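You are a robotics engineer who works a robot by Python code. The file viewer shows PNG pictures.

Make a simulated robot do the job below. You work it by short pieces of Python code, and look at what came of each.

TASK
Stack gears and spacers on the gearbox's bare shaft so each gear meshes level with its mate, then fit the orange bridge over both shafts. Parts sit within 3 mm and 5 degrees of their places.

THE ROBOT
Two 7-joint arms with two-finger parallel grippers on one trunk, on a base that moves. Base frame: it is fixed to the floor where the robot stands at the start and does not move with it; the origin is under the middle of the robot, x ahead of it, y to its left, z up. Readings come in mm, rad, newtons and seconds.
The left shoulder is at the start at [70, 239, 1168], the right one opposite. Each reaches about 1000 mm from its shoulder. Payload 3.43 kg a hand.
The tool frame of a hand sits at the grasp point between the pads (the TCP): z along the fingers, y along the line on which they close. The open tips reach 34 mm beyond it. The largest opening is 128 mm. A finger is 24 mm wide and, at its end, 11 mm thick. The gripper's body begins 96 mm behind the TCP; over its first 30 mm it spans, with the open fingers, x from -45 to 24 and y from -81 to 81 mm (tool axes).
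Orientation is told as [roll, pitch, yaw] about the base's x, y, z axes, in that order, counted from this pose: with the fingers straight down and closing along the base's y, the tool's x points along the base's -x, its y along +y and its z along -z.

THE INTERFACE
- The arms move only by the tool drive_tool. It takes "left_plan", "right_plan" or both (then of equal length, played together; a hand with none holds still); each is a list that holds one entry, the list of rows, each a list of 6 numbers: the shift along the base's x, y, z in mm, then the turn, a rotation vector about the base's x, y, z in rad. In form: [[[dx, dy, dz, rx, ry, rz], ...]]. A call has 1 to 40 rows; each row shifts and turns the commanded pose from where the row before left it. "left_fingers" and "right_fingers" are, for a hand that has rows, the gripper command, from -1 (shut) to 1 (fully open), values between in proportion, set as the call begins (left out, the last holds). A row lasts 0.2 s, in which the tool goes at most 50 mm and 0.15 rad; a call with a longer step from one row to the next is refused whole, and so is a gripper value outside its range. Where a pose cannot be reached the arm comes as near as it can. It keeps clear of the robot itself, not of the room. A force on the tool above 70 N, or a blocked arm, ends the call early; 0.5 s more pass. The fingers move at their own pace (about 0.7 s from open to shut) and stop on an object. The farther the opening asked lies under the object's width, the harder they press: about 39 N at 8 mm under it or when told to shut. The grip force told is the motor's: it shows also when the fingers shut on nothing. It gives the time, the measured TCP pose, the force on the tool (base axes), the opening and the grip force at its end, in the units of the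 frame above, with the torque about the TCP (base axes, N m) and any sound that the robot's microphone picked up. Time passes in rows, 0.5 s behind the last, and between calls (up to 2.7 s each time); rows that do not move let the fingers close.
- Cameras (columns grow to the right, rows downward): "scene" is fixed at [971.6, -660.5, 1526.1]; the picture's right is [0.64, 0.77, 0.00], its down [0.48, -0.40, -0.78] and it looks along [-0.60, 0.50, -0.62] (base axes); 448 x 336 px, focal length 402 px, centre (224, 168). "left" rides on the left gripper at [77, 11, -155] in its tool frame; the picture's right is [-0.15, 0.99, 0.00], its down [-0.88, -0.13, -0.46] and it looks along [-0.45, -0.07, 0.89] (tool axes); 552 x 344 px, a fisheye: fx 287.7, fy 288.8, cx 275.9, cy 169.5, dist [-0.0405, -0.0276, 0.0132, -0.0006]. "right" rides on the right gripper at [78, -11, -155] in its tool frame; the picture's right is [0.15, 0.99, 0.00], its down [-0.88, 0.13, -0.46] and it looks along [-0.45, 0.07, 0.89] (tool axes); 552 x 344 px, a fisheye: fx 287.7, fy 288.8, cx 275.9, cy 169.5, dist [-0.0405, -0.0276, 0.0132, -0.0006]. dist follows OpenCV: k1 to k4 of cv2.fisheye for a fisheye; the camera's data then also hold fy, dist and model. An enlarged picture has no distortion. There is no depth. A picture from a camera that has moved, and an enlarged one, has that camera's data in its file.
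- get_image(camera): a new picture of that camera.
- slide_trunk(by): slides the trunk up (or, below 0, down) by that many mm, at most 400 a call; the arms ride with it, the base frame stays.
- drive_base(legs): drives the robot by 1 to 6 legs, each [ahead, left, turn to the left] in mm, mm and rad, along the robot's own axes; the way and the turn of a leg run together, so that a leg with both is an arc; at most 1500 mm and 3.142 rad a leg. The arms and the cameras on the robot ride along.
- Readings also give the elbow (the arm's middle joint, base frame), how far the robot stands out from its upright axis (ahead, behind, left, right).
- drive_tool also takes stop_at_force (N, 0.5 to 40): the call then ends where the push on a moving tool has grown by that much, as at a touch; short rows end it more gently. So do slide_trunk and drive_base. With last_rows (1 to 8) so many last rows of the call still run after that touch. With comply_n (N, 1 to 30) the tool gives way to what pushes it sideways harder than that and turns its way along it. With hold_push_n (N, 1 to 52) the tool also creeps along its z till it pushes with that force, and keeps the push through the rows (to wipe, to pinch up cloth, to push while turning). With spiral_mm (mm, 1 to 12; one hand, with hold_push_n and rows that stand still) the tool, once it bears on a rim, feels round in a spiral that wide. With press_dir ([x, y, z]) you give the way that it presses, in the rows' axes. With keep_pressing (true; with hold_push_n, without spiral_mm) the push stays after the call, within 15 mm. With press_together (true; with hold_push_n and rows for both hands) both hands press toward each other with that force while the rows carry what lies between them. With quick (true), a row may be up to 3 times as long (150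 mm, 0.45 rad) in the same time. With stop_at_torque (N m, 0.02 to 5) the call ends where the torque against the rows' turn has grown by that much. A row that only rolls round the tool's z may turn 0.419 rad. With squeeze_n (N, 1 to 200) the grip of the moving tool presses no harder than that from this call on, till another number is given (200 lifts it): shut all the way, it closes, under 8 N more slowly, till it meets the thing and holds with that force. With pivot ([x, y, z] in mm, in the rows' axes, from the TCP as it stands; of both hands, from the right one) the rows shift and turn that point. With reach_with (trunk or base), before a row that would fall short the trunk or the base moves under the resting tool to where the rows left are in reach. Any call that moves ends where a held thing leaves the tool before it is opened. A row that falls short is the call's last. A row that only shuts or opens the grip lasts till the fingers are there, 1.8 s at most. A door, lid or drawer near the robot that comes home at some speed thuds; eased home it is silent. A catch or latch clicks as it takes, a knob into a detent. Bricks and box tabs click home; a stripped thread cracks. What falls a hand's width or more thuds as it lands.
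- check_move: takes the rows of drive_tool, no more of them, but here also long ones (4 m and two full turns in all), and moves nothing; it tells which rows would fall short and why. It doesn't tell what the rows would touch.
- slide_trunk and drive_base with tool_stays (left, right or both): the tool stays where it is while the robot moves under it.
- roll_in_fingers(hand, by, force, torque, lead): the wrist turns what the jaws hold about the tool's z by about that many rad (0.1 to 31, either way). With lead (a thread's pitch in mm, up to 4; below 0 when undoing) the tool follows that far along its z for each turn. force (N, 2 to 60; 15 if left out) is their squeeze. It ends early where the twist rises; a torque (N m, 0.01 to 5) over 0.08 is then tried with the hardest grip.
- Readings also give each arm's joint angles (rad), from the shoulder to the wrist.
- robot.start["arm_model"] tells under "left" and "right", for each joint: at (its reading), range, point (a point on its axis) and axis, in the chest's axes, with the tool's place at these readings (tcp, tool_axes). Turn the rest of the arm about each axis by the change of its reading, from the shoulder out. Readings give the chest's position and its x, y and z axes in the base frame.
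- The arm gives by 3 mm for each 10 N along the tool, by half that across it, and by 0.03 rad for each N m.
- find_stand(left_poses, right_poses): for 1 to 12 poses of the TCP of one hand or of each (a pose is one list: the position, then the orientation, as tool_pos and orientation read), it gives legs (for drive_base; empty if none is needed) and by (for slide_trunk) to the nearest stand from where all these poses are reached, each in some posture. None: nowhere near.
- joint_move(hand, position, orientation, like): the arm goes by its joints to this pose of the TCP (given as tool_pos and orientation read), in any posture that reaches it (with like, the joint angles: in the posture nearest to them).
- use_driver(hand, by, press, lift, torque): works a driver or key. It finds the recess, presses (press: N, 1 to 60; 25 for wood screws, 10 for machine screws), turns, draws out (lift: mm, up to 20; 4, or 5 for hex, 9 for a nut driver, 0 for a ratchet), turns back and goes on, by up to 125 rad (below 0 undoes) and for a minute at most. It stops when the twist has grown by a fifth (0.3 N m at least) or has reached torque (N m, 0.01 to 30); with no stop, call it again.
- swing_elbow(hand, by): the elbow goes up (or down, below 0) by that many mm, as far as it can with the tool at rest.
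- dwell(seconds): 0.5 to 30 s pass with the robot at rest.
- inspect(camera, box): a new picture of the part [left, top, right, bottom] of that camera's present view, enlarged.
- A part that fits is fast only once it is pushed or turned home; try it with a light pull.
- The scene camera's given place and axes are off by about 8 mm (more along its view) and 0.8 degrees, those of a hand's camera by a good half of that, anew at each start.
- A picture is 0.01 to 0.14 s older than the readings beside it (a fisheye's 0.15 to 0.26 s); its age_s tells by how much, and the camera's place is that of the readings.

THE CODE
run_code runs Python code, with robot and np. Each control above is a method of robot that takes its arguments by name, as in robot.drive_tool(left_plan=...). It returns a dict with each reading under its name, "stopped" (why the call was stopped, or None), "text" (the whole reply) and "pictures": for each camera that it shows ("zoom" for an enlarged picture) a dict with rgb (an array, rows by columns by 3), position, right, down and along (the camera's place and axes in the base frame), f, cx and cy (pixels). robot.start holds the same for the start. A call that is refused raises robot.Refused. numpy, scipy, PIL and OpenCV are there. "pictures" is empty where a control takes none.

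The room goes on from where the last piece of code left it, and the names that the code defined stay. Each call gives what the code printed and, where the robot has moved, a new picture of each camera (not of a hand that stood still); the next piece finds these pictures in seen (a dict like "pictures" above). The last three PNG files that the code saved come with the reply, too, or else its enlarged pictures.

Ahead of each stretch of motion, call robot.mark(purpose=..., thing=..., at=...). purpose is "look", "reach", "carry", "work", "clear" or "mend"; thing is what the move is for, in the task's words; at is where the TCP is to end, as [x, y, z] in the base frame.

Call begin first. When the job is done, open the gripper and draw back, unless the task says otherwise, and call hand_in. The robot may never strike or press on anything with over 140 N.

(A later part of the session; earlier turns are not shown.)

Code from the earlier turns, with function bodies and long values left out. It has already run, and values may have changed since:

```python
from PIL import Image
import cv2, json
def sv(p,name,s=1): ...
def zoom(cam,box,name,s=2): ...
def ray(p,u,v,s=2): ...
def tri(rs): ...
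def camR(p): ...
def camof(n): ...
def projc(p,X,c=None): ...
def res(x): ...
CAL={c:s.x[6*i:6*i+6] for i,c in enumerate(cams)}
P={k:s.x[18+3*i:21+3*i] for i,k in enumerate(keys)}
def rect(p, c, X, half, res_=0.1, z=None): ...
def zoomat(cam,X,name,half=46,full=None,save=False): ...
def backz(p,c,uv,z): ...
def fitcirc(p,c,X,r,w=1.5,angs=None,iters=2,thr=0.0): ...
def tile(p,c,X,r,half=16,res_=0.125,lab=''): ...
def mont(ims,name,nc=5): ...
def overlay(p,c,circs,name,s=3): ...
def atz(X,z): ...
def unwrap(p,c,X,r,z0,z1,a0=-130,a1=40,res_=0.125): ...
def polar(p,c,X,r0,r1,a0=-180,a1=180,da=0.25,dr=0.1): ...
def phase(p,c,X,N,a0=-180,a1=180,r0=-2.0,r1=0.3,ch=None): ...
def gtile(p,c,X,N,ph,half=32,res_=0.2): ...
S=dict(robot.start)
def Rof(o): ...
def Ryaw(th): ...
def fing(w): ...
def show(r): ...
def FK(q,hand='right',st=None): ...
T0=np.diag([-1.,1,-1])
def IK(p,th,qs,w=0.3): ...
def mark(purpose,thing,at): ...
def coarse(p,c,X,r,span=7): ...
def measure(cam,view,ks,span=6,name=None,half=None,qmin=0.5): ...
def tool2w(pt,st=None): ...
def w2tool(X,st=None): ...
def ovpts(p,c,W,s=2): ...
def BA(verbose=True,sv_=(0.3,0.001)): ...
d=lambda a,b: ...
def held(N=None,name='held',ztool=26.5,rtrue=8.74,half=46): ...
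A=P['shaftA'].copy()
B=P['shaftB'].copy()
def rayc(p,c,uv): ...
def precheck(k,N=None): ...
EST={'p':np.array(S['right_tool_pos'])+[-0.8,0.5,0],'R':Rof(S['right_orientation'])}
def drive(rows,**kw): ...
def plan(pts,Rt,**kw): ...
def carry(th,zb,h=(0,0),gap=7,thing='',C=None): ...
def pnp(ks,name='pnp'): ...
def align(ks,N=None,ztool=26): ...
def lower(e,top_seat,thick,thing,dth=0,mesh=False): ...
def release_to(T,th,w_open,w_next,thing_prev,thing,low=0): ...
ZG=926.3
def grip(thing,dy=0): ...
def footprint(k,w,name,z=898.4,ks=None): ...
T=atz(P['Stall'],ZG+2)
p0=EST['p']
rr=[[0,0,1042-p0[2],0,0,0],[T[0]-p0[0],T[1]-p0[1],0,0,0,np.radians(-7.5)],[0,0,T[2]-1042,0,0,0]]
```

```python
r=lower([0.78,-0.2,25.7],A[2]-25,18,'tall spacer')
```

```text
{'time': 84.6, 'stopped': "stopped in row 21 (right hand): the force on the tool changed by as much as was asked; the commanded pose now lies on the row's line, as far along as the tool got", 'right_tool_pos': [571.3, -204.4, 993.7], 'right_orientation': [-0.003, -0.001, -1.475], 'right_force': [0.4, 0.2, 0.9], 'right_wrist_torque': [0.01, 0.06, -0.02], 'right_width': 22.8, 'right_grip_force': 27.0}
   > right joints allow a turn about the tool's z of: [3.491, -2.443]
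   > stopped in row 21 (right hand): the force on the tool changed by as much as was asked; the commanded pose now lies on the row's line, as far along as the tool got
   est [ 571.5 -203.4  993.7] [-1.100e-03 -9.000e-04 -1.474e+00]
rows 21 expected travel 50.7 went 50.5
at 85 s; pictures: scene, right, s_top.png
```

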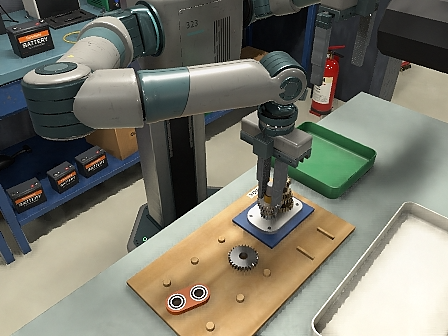

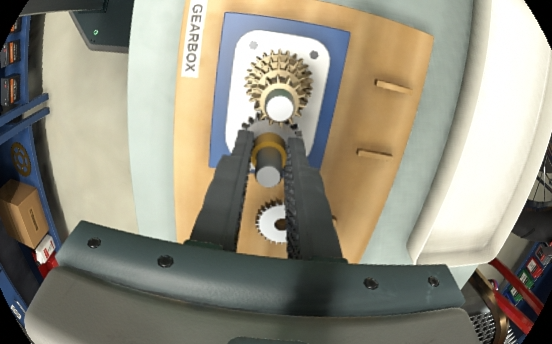

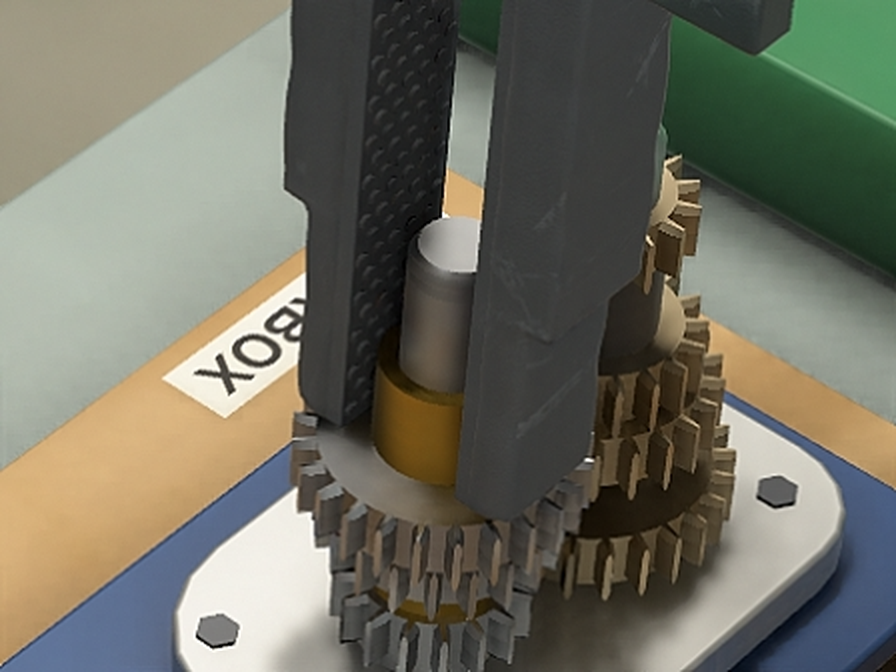

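```python
r=release_to(atz(P['G28'],ZG),-18.5,72,72,'tall spacer','largest gear')
precheck('G28',28)
```

```text
{'time': 85.1, 'stopped': None, 'right_tool_pos': [570.2, -203.2, 994.1], 'right_orientation': [-0.003, -0.001, -1.475], 'right_force': [0.8, -1.4, -0.1], 'right_wrist_torque': [0.0, -0.02, 0.0], 'right_width': 71.8, 'right_grip_force': 0.0}
   > left_mean force: [0.42, -0.1, 0.36]
   > right_mean force: [-0.14, -0.2, -0.21]
   > right joints allow a turn about the tool's z of: [3.491, -2.443]
   est [ 571.1 -203.4  993.8] [-1.7000e-03 -1.0000e-03 -1.4743e+00]
{'time': 86.1, 'stopped': None, 'right_tool_pos': [571.4, -203.5, 1042.2], 'right_orientation': [-0.003, -0.001, -1.475], 'right_force': [0.1, 0.3, 0.2], 'right_wrist_torque': [-0.01, 0.05, 0.03], 'right_width': 71.8, 'right_grip_force': 0.1}
   > right joints allow a turn about the tool's z of: [3.84, -2.443]
   est [ 571.2 -203.4 1041.7] [-2.1000e-03 -1.0000e-03 -1.4745e+00]
{'time': 89.0, 'stopped': None, 'right_tool_pos': [611.5, -312.6, 926.7], 'right_orientation': [-0.002, -0.004, -1.886], 'right_force': [0.4, 0.7, 3.8], 'right_wrist_torque': [0.04, 0.08, 0.01], 'right_width': 71.8, 'right_grip_force': 0.7}
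   > left_mean force: [0.16, 0.15, 0.13]
   > right_mean force: [-0.18, -0.19, 2.19]
   > right joints allow a turn about the tool's z of: [3.316, -2.618]
   est [ 611.2 -311.6  926.4] [-6.0000e-04 -1.2000e-03 -1.8914e+00]
part in tool frame by size [ 1.48 -0.29 25.28] q 1.0 by map [ 1.39 -0.75 25.35]
phase 0.7000000000000001 rel 5.9 half 6.428571428571429
at 89 s; pictures: scene, right, pre.png
```

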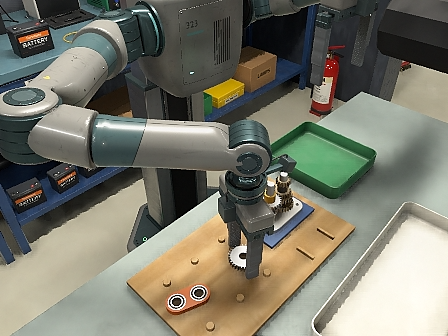

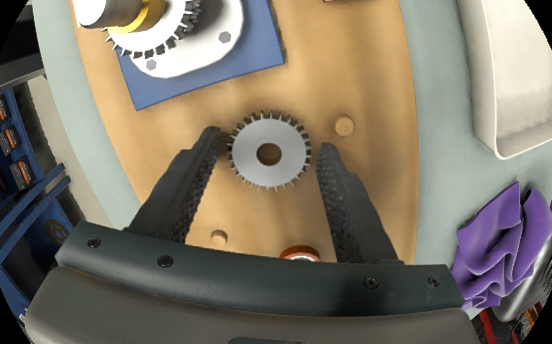

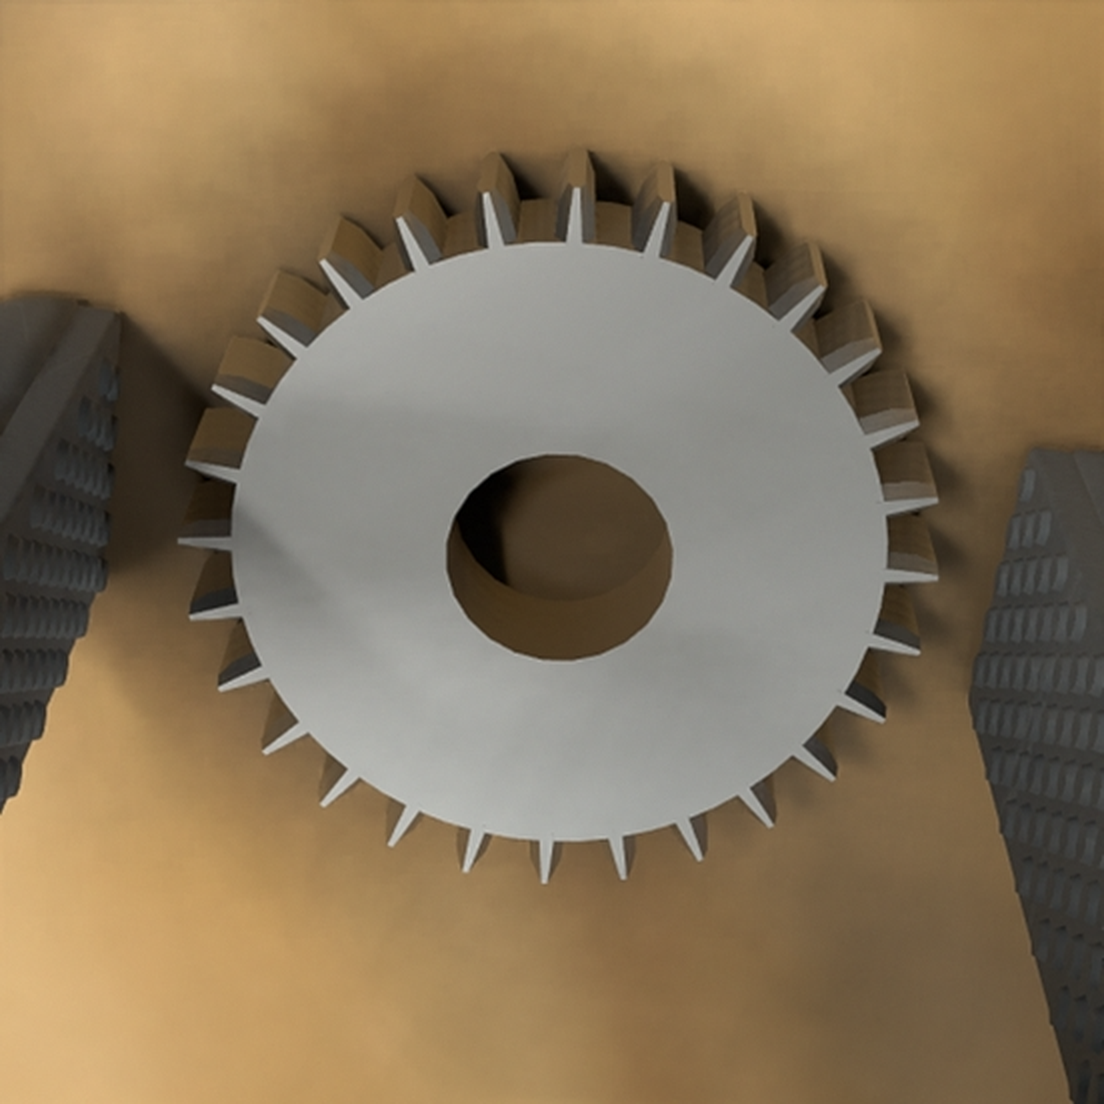

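```python
mark('reach','largest gear',EST['p']+[0,0,1.3])
drive([[0,0,1.3,0,0,-0.005]]+[[0]*6]*4,right_fingers=-1,squeeze_n=30)
if 55<S['right_width']<61:
    r=carry(-0.8,36.5,h=(1.3,0),thing='largest gear')
    e=align(['shaftB','boltNL','boltFL'],N=28,ztool=25.5)
```

```text
{'time': 90.9, 'stopped': None, 'right_tool_pos': [611.1, -310.9, 925.3], 'right_orientation': [-0.002, -0.002, -1.896], 'right_force': [0.4, 0.9, -0.1], 'right_wrist_torque': [-0.01, -0.04, -0.01], 'right_width': 58.4, 'right_grip_force': 26.8}
   > left_mean force: [-0.2, -0.11, -0.11]
   > right_mean force: [-0.05, 0.08, 0.11]
   > right joints allow a turn about the tool's z of: [3.316, -2.618]
   est [ 611.2 -311.4  927. ] [-1.0000e-03 -1.4000e-03 -1.8963e+00]
{'time': 94.4, 'stopped': None, 'right_tool_pos': [571.1, -203.1, 1044.2], 'right_orientation': [0.003, 0.002, -1.591], 'right_force': [0.5, -1.1, -1.5], 'right_wrist_torque': [-0.02, 0.01, 0.02], 'right_width': 58.4, 'right_grip_force': 26.8}
   > left_mean force: [0.01, 0.19, -0.26]
   > right_mean force: [-0.02, -0.12, -1.85]
   > right joints allow a turn about the tool's z of: [3.491, -2.618]
   est [ 571.7 -204.6 1043.4] [ 9.0000e-04  6.0000e-04 -1.5866e+00]
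pnp ['shaftB', 'boltNL', 'boltFL'] [0.0551, -0.784, -0.3577, 0.0018, 0.0009, -0.0004] max res 0.2
bore top rel. shaft top (by size) [-0.76  1.   19.08] q 0.9916666666666667
  z 1017.6 hand [-0.72  0.55] scene [-1.63  2.12] 8.73 0.97
  z 1018.6 hand [-0.76  1.  ] scene [-0.85  1.23] 8.72 0.96
  z 1019.6 hand [-0.8   1.45] scene [-0.07  0.32] 8.7 0.99
gear phase 5.1 20.4 top brass 5.3 42.8 mate 5.3 46.5
at 94 s; pictures: scene, right, held.png, s_top.png
```

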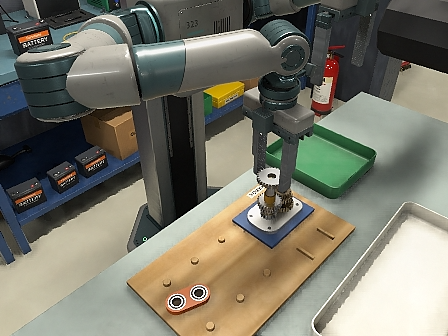

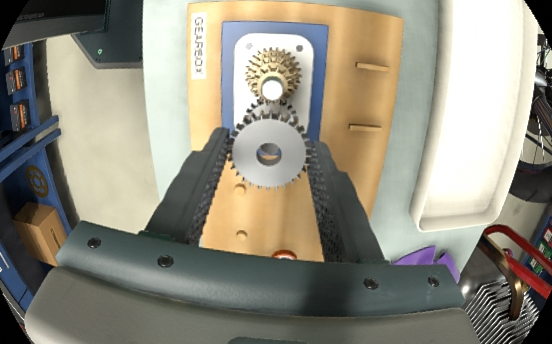

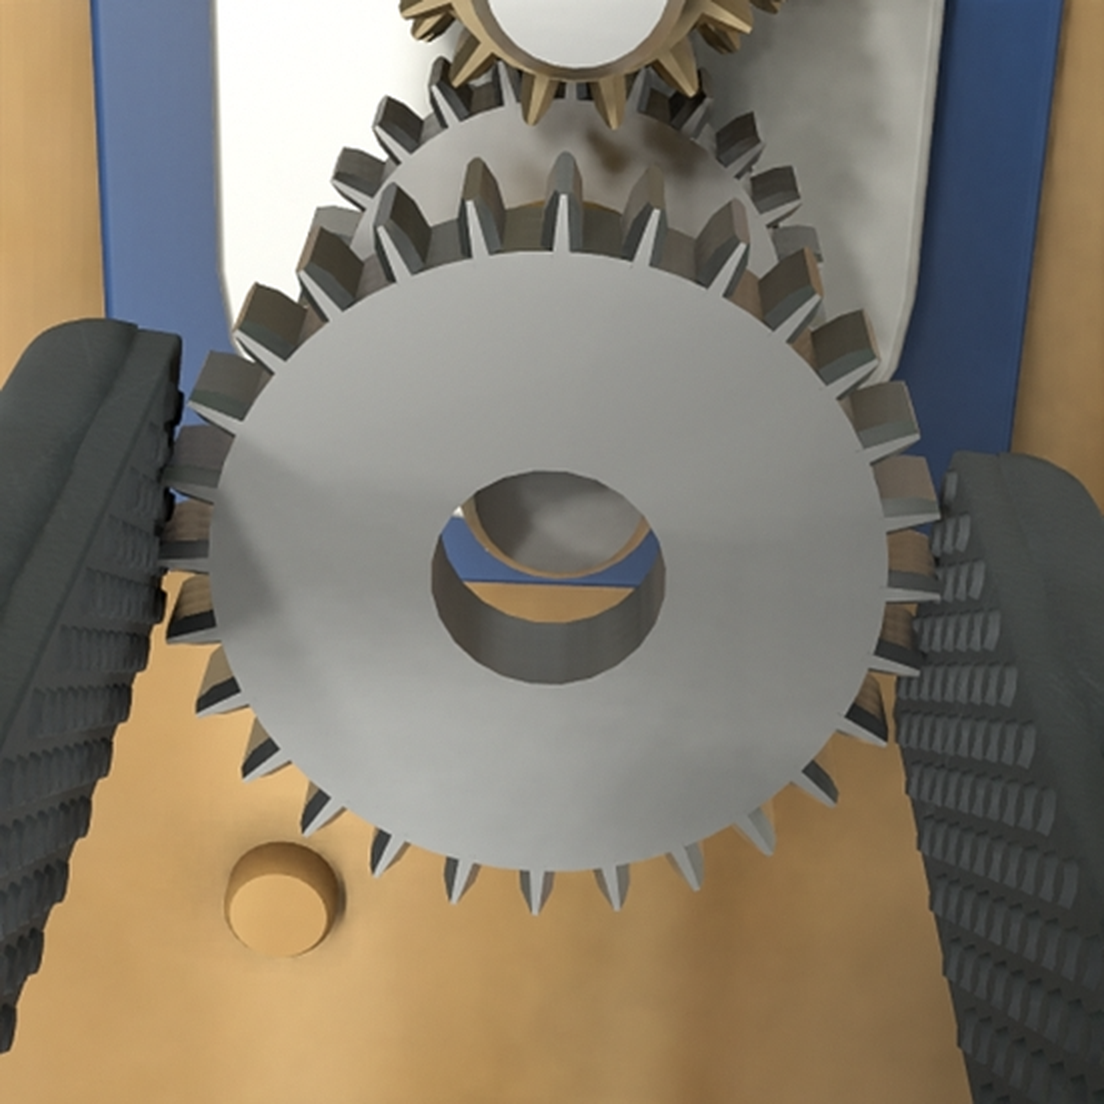

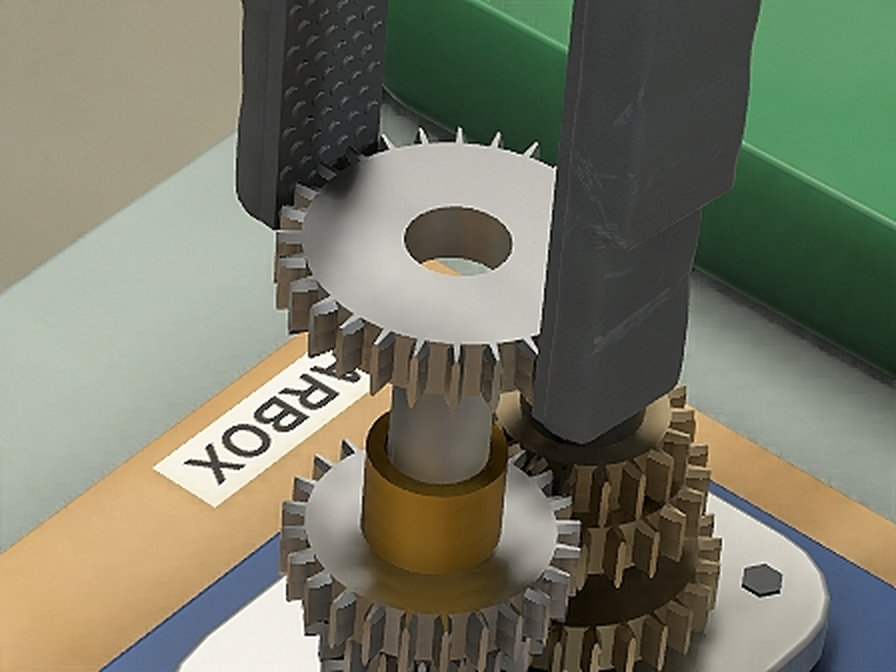

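```python
r=lower([-0.76,1.07,19.2],A[2]-14,11,'largest gear',dth=0.55,mesh=True)
```

```text
{'time': 98.8, 'stopped': "stopped in row 19 (right hand): the force on the tool changed by as much as was asked; the commanded pose now lies on the row's line, as far along as the tool got", 'right_tool_pos': [572.2, -205.5, 1010.8], 'right_orientation': [-0.001, 0.002, -1.576], 'right_force': [-1.0, 1.0, -0.3], 'right_wrist_torque': [0.02, 0.06, -0.01], 'right_width': 58.4, 'right_grip_force': 26.6}
   > right joints allow a turn about the tool's z of: [3.491, -2.618]
   > stopped in row 19 (right hand): the force on the tool changed by as much as was asked; the commanded pose now lies on the row's line, as far along as the tool got
   est [ 572.4 -205.6 1010.8] [ 3.0000e-04  1.0000e-03 -1.5767e+00]
rows 19 expected travel 33.2 went 32.6
at 99 s; pictures: scene, right, s_top.png
```

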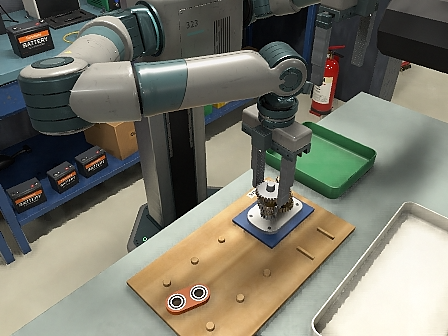

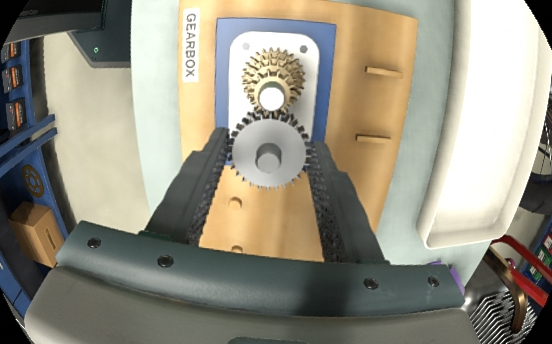

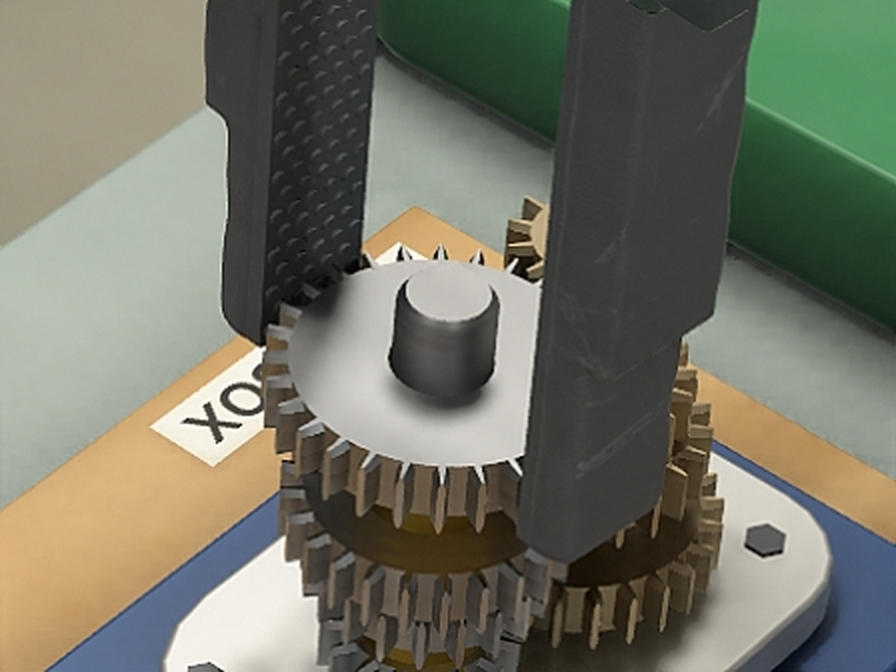

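```python
M=(P['br1']+P['br2'])/2; thb=np.degrees(np.arctan2(*(P['br2']-P['br1'])[1::-1]))-90; print(M,thb)
r=release_to(atz(M,ZG+1.0),thb,70,54,'largest gear','orange bridge')
p=zoomat('right',M,'pre',half=75,save=True)
for k in ('br1','br2'):
    X=coarse(p,CAL['right'],P[k],13.95,4); X,rr,q,_=fitcirc(p,CAL['right'],X,13.95,0.6)
    o=np.array(p['position'])+camR(p)@CAL['right'][:3]; print(k,w2tool(o+(X-o)*13.95/rr).round(2),q)
p=zoomat('scene',atz(A,960),'s_top',half=37,save=True)
p=zoomat('left',atz((A+B)/2,965),'l_top',half=46,save=True)
```

```text
[ 613.79260228 -446.70634131  900.45227316] -15.294588790857375
{'time': 99.5, 'stopped': None, 'right_tool_pos': [572.8, -204.6, 1008.8], 'right_orientation': [0.005, 0.0, -1.574], 'right_force': [0.4, 0.0, -0.6], 'right_wrist_torque': [0.01, 0.01, 0.0], 'right_width': 70.5, 'right_grip_force': 0.1}
   > left_mean force: [-0.13, 0.13, -0.05]
   > right_mean force: [-0.26, 0.13, 0.06]
   > right joints allow a turn about the tool's z of: [3.491, -2.618]
   est [ 572.5 -205.3 1010.2] [ 1.7000e-03  7.0000e-04 -1.5759e+00]
{'time': 100.5, 'stopped': None, 'right_tool_pos': [572.4, -206.2, 1040.9], 'right_orientation': [0.003, 0.001, -1.574], 'right_force': [-0.1, 1.0, 0.5], 'right_wrist_torque': [-0.02, 0.01, 0.01], 'right_width': 70.5, 'right_grip_force': 0.0}
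   > right joints allow a turn about the tool's z of: [3.491, -2.618]
   est [ 572.5 -205.6 1041.4] [ 2.1000e-03  8.0000e-04 -1.5753e+00]
{'time': 104.1, 'stopped': None, 'right_tool_pos': [614.9, -446.7, 924.6], 'right_orientation': [0.001, 0.0, -1.836], 'right_force': [0.7, 0.1, 0.4], 'right_wrist_torque': [0.01, 0.0, -0.02], 'right_width': 53.4, 'right_grip_force': 0.2}
   > left_mean force: [0.16, 0.02, 0.11]
   > right_mean force: [0.19, 0.41, -0.22]
   > right joints allow a turn about the tool's z of: [3.665, -2.269]
   est [ 614.1 -446.7  926.5] [ 3.0000e-04  0.0000e+00 -1.8372e+00]
br1 [-22.4    0.18  25.32] 1.0
br2 [19.5   0.3  25.32] 1.0
at 104 s; pictures: scene, right, pre.png, s_top.png, l_top.png
```

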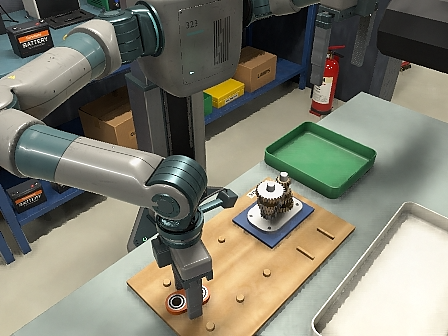

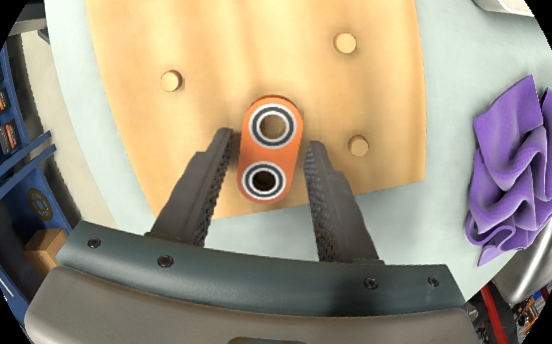

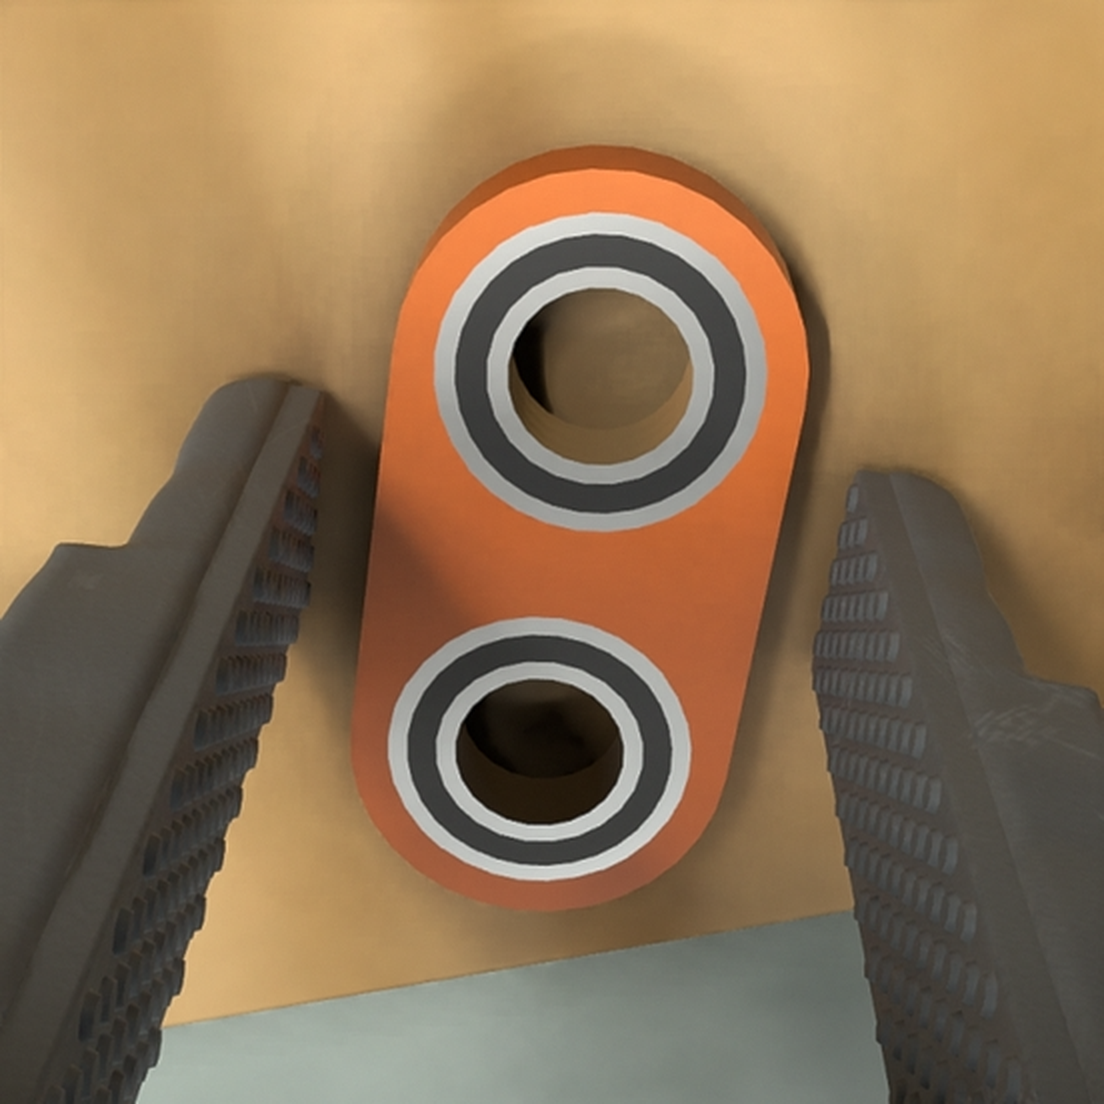

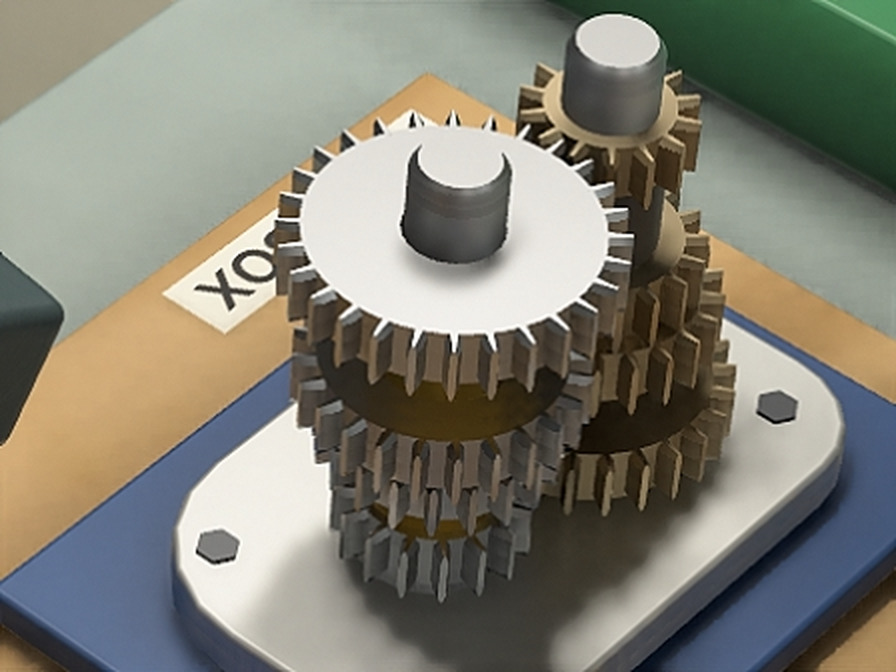

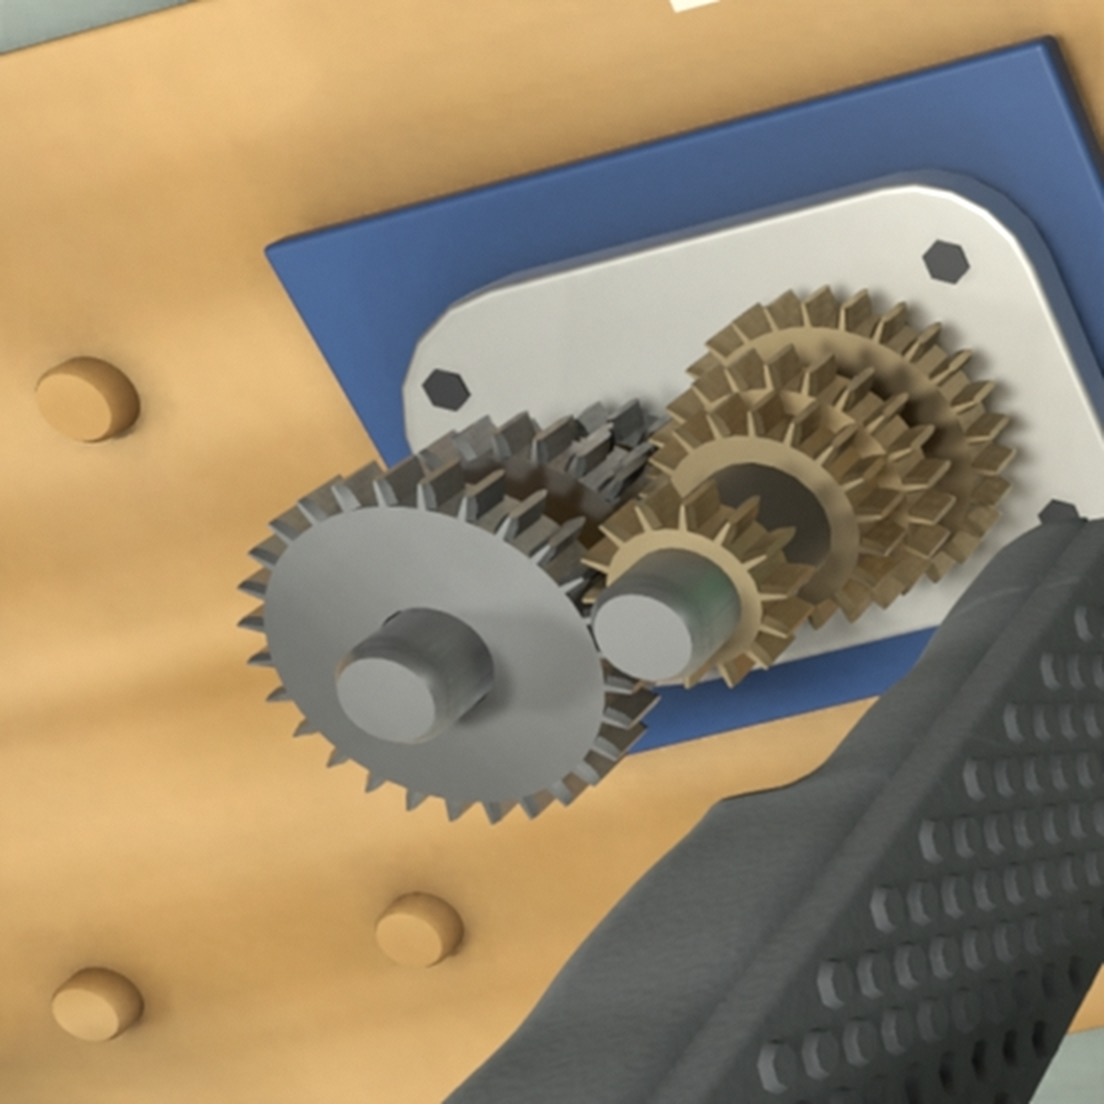

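```python
d=(EST['R'].as_matrix()@T0)@np.array([-1.0,0,-1.8])
mark('reach','orange bridge',EST['p']+d)
drive([list(d)+[0,0,0]]+[[0]*6]*4,right_fingers=-1,squeeze_n=30)
MAB=(A+B)/2; thAB=np.degrees(np.arctan2(*(B-A)[1::-1]))-90
def align_br():
    c=pnp(['boltNL','boltFL','peg4'])
    p=zoomat('right',tool2w([0,0,27]),'held',half=70,save=True); o=np.array(p['position'])+camR(p)@c[:3]
    ps=zoomat('scene',MAB+[0,0,8],'s_top',half=37,save=True)
    for x,Sx,an in((-21,A,np.arange(150,330,3.)),(21,B,np.arange(0,360,3.))):
        X=coarse(p,c,tool2w([x,0,27]),13.95,4); X,rr,q,_=fitcirc(p,c,X,13.95,0.6); X2=o+(X-o)*13.97/rr
        print('bearing rel. shaft top (by size)',(X2-Sx).round(2),q)
        Xt,rt,qt,_=fitcirc(p,c,Sx,7.0,0.5,angs=np.arange(-150,-20,3.)); print('  shaft top through bore',(Xt-Sx).round(2),round(rt,2),round(qt,2))
        for dz in (-1,0,1):
            Xh=o+(X-o)*(X2[2]+dz-o[2])/(X[2]-o[2])
            Xs,rs,qs,_=fitcirc(ps,CAL['scene'],Xh,8.75,1.3,angs=an)
            print('  z',round(Xh[2],1),'hand',(Xh-Sx)[:2].round(2),'scene',(Xs-Sx)[:2].round(2),round(rs,2),round(qs,2))
if 33<S['right_width']<42:
    r=carry(thAB,37,h=(-0.4,0),thing='orange bridge',C=MAB)
    align_br()
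```

```text
{'time': 105.8, 'stopped': None, 'right_tool_pos': [613.6, -448.0, 928.0], 'right_orientation': [-0.001, 0.003, -1.836], 'right_force': [-0.3, 0.5, 0.7], 'right_wrist_torque': [0.02, 0.0, 0.01], 'right_width': 39.0, 'right_grip_force': 26.4}
   > left_mean force: [-0.05, 0.0, 0.07]
   > right_mean force: [-0.09, 0.16, 0.02]
   > right joints allow a turn about the tool's z of: [3.665, -2.094]
   est [ 613.8 -447.8  928.2] [-1.0000e-04  9.0000e-04 -1.8369e+00]
{'time': 110.4, 'stopped': None, 'right_tool_pos': [571.0, -182.8, 1046.8], 'right_orientation': [0.0, -0.001, -1.473], 'right_force': [0.4, -0.4, -0.7], 'right_wrist_torque': [0.0, -0.02, 0.01], 'right_width': 39.0, 'right_grip_force': 26.8}
   > left_mean force: [-0.2, 0.16, -0.11]
   > right_mean force: [-0.05, -0.22, -0.73]
   > right joints allow a turn about the tool's z of: [3.84, -2.443]
   est [ 570.2 -182.8 1044.5] [ 0.0000e+00 -3.0000e-04 -1.4736e+00]
pnp ['boltNL', 'boltFL'] [-0.0782, -0.0283, 0.0533, 0.0, 0.0, -0.0006] max res 0.1
bearing rel. shaft top (by size) [ 0.13  0.23 17.9 ] 1.0
  shaft top through bore [-0.    0.15  0.  ] 7.06 0.86
  z 1016.5 hand [ 0.23 -0.32] scene [-0.61  0.43] 9.45 0.57
  z 1017.5 hand [0.13 0.23] scene [0.94 1.17] 9.97 0.5
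  z 1018.5 hand [0.04 0.79] scene [0.6  0.06] 8.91 0.97
bearing rel. shaft top (by size) [ 0.23  0.31 17.7 ] 1.0
  shaft top through bore [0.03 0.02 0.  ] 6.97 0.95
  z 1016.2 hand [ 0.31 -0.02] scene [-0.99  0.37] 9.18 0.4
  z 1017.2 hand [0.23 0.31] scene [-0.21  1.17] 8.87 0.63
  z 1018.2 hand [0.16 0.63] scene [0.58 0.19] 8.85 0.61
at 110 s; pictures: scene, right, held.png, s_top.png
```

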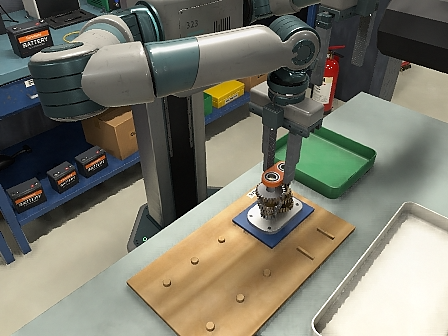

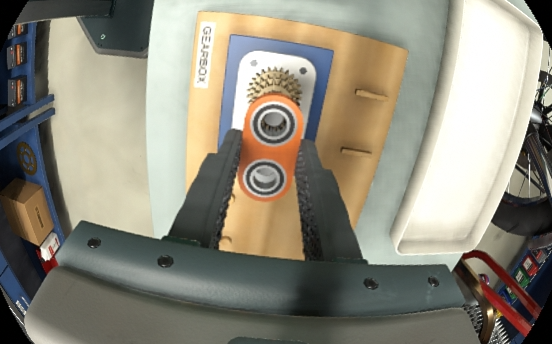

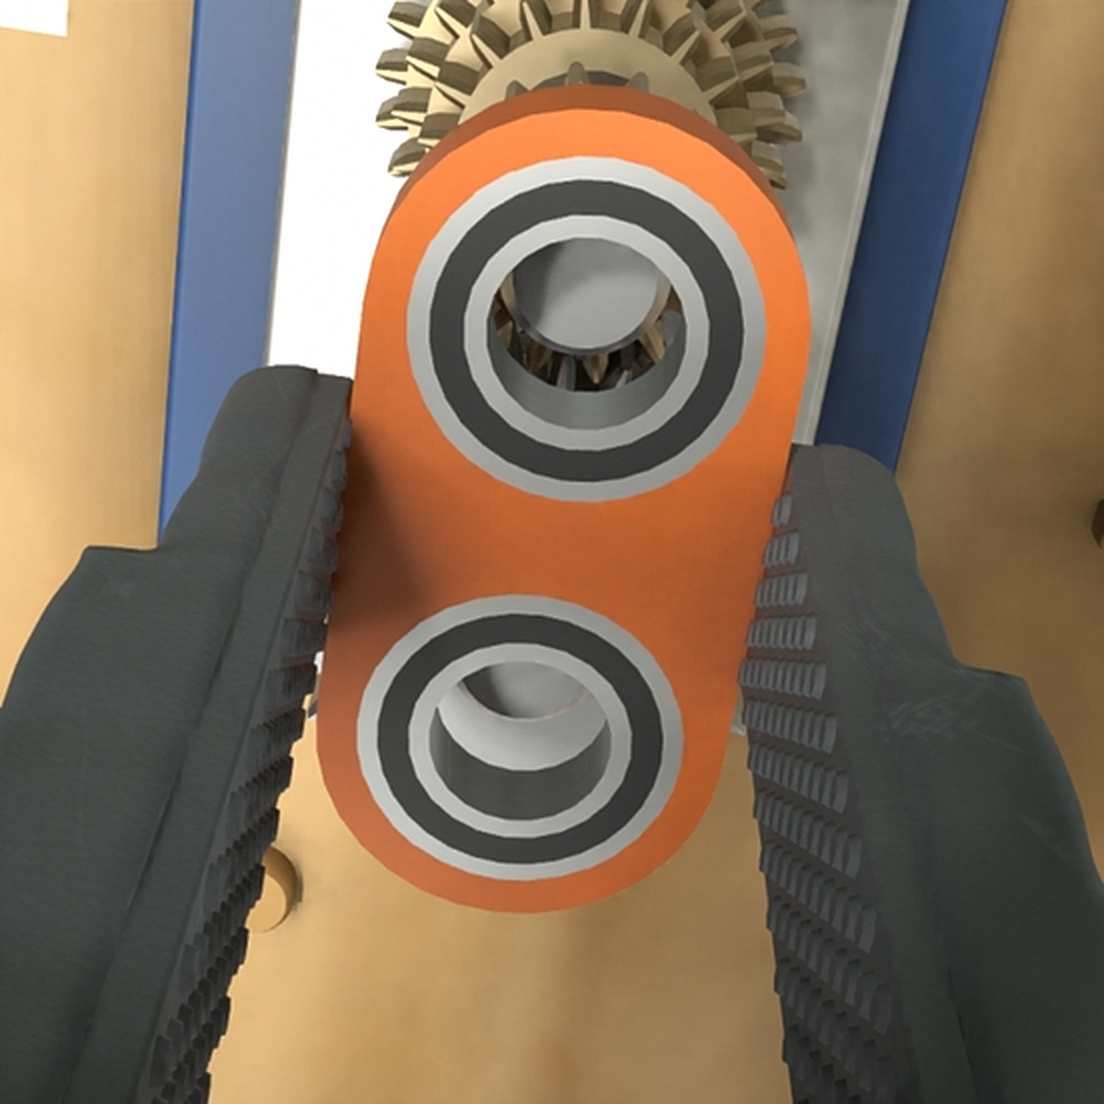

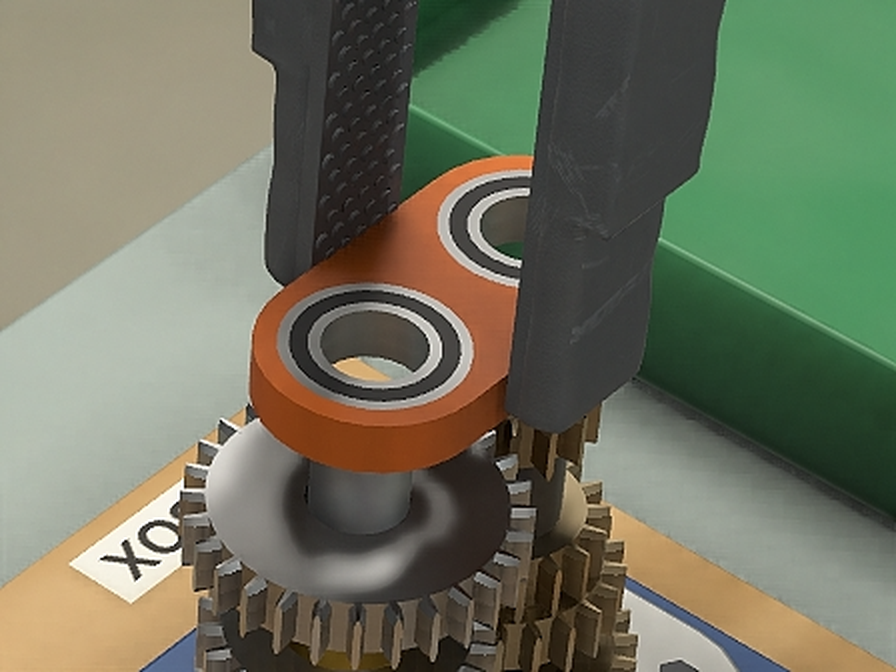

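```python
r=lower([0.15,0.45,18.3],A[2]-4,10,'orange bridge',mesh=True)
```

```text
{'time': 114.1, 'stopped': "stopped in row 16 (right hand): the force on the tool changed by as much as was asked; the commanded pose now lies on the row's line, as far along as the tool got", 'right_tool_pos': [569.1, -182.3, 1024.1], 'right_orientation': [0.0, 0.0, -1.473], 'right_force': [0.0, -0.4, 0.1], 'right_wrist_torque': [0.03, 0.0, -0.02], 'right_width': 39.0, 'right_grip_force': 26.6}
   > right joints allow a turn about the tool's z of: [3.491, -2.443]
   > stopped in row 16 (right hand): the force on the tool changed by as much as was asked; the commanded pose now lies on the row's line, as far along as the tool got
   est [ 569.8 -183.  1024.1] [ 0.0000e+00 -2.0000e-04 -1.4734e+00]
rows 16 expected travel 22.3 went 20.4
at 114 s; pictures: scene, right, s_top.png
```

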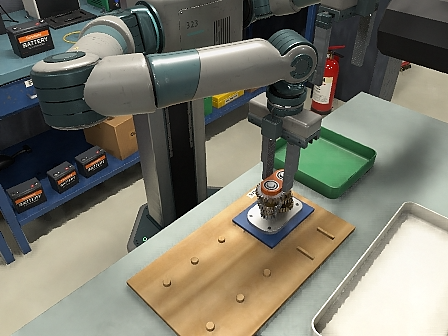

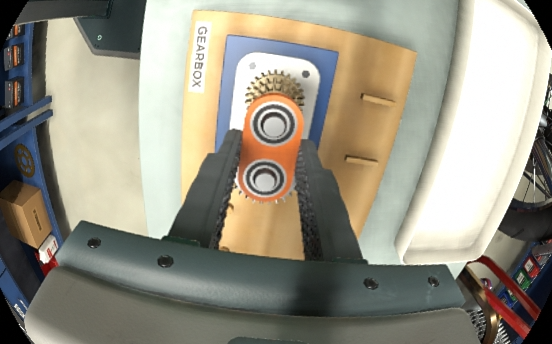

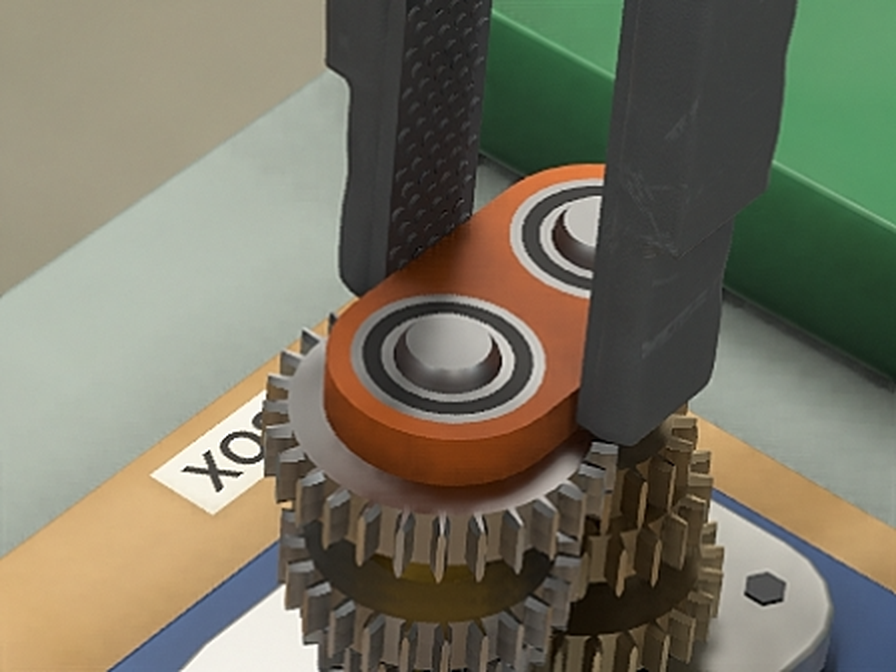

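```python
def br_check(ks=('shaftA','shaftB','boltNL','boltFL')):
    c=pnp(list(ks)); p=zoomat('right',MAB,'held',half=70,save=True); o=np.array(p['position'])+camR(p)@c[:3]
    ps=zoomat('scene',MAB+[0,0,-10],'s_top',half=37)
    for Sx in (A,B):
        X,rr,q,_=fitcirc(p,c,Sx+[0,0,-3.5],13.97,1.0); X2=o+(X-o)*13.97/rr
        Xs,rs,qs,_=fitcirc(ps,CAL['scene'],Sx+[0,0,-3.5],13.97,1.2)
        Xt,e=tri([rayc(p,c,projc(p,X,c)),rayc(ps,CAL['scene'],projc(ps,Xs,CAL['scene']))])
        print('by size',(X2-Sx).round(2),q,'triangulated',(Xt-Sx).round(2),e,qs)
br_check()
```

```text
pnp ['shaftA', 'shaftB', 'boltNL', 'boltFL'] [-0.4002, -0.2247, -0.784, 0.0022, 0.0004, -0.0001] max res 0.5
by size [-0.27  0.09 -4.47] 1.0 triangulated [-0.27  0.42 -3.93] [0.1, 0.1] 1.0
by size [-0.2   0.21 -4.51] 1.0 triangulated [-0.11  0.49 -3.93] [0.2, 0.2] 0.575
at 114 s; pictures: held.png
```

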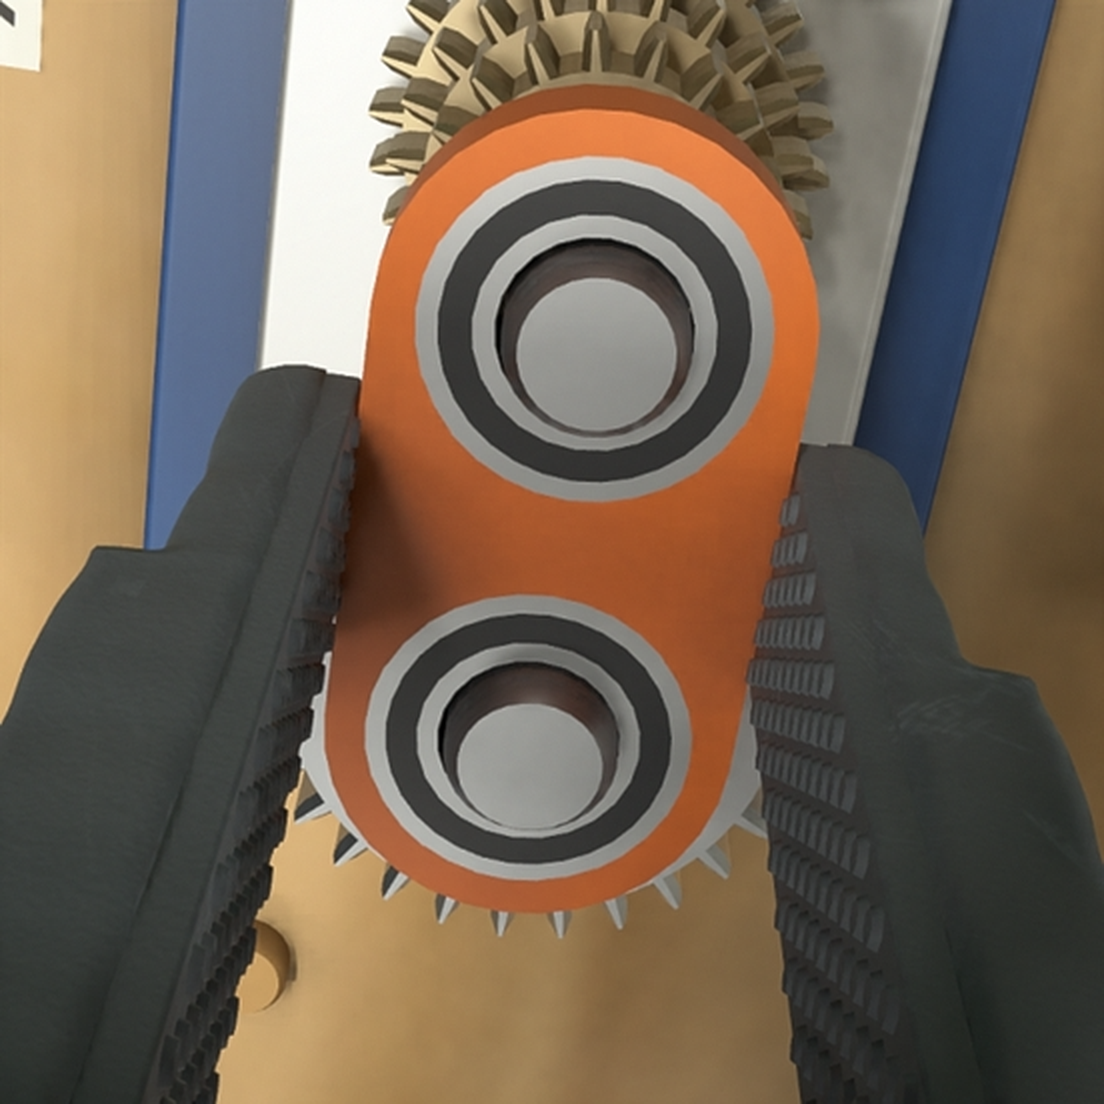

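```python
T=np.array([550.,-250,1150])
mark('clear','orange bridge',T)
drive([[0]*6],right_fingers=fing(75))
r=drive(plan([EST['p']+[0,0,60],T],None,vmax=30)+[[0]*6]*5)
br_check()
p=zoomat('scene',atz(MAB,955),'s_top',half=40,save=True)
ps=p; pl=zoomat('left',atz(MAB,965),'l_top',half=46,save=True)
# gear levels, from the root circles seen by the scene camera
for N,dz in((16,-74),(20,-54),(24,-43),(28,-14)):
    f,sc=phase(ps,CAL['scene'],A+[0,0,dz],N,-130,20,r0=0,r1=1.3); print(N,'phase',round(f,1),round(sc,1))
im=overlay(ps,CAL['scene'],[],'s_top.png')
for N,dz in((16,-74),(20,-54),(24,-43),(28,-14)):
    for C,n,col in((A,N,(255,0,0)),(B,42-N,(0,255,0))):
        a=np.radians(5.5+np.arange(-n//3,2)*360/n)
        W=np.stack([C[0]+(n+1.7)*np.cos(a),C[1]+(n+1.7)*np.sin(a),0*a+A[2]+dz-11],-1)
        for u,v in projc(ps,W,CAL['scene'])*3-0.5: cv2.circle(im,(int(round(u)),int(round(v))),3,col,-1)
Image.fromarray(im).save('s_top.png')
```

```text
{'time': 114.6, 'stopped': None, 'right_tool_pos': [569.6, -182.9, 1024.4], 'right_orientation': [-0.002, 0.0, -1.473], 'right_force': [1.2, 0.0, 0.5], 'right_wrist_torque': [-0.01, 0.01, 0.01], 'right_width': 75.2, 'right_grip_force': 0.2}
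   > left_mean force: [0.08, 0.14, -0.33]
   > right_mean force: [0.06, -0.21, 0.21]
   > right joints allow a turn about the tool's z of: [3.491, -2.443]
   est [ 569.7 -182.9 1024.2] [-6.0000e-04 -1.0000e-04 -1.4733e+00]
{'time': 117.1, 'stopped': None, 'right_tool_pos': [549.6, -251.4, 1149.7], 'right_orientation': [-0.002, 0.0, -1.473], 'right_force': [-1.1, 0.1, -0.2], 'right_wrist_torque': [0.01, 0.01, -0.04], 'right_width': 75.2, 'right_grip_force': 0.0}
   > left_mean force: [-0.02, 0.07, 0.08]
   > right_mean force: [0.05, -0.02, 0.19]
   > right joints allow a turn about the tool's z of: [4.014, -2.443]
   est [ 549.9 -250.4 1149.9] [-1.0000e-03 -1.0000e-04 -1.4732e+00]
pnp ['shaftA', 'shaftB', 'boltNL', 'boltFL'] [0.0725, -0.2527, 0.0018, 0.0009, 0.001, 0.0004] max res 0.6
by size [ 0.05  0.14 -6.17] 1.0 triangulated [-0.14  0.35 -4.44] [0.0, 0.0] 0.8416666666666667
by size [ 0.05  0.39 -5.27] 1.0 triangulated [-0.1   0.36 -3.81] [0.0, 0.0] 0.75
16 phase 11.7 8.4
20 phase 15.9 5.1
24 phase 8.3 7.5
28 phase 4.8 13.7
at 117 s; pictures: scene, right, held.png, l_top.png, s_top.png
```

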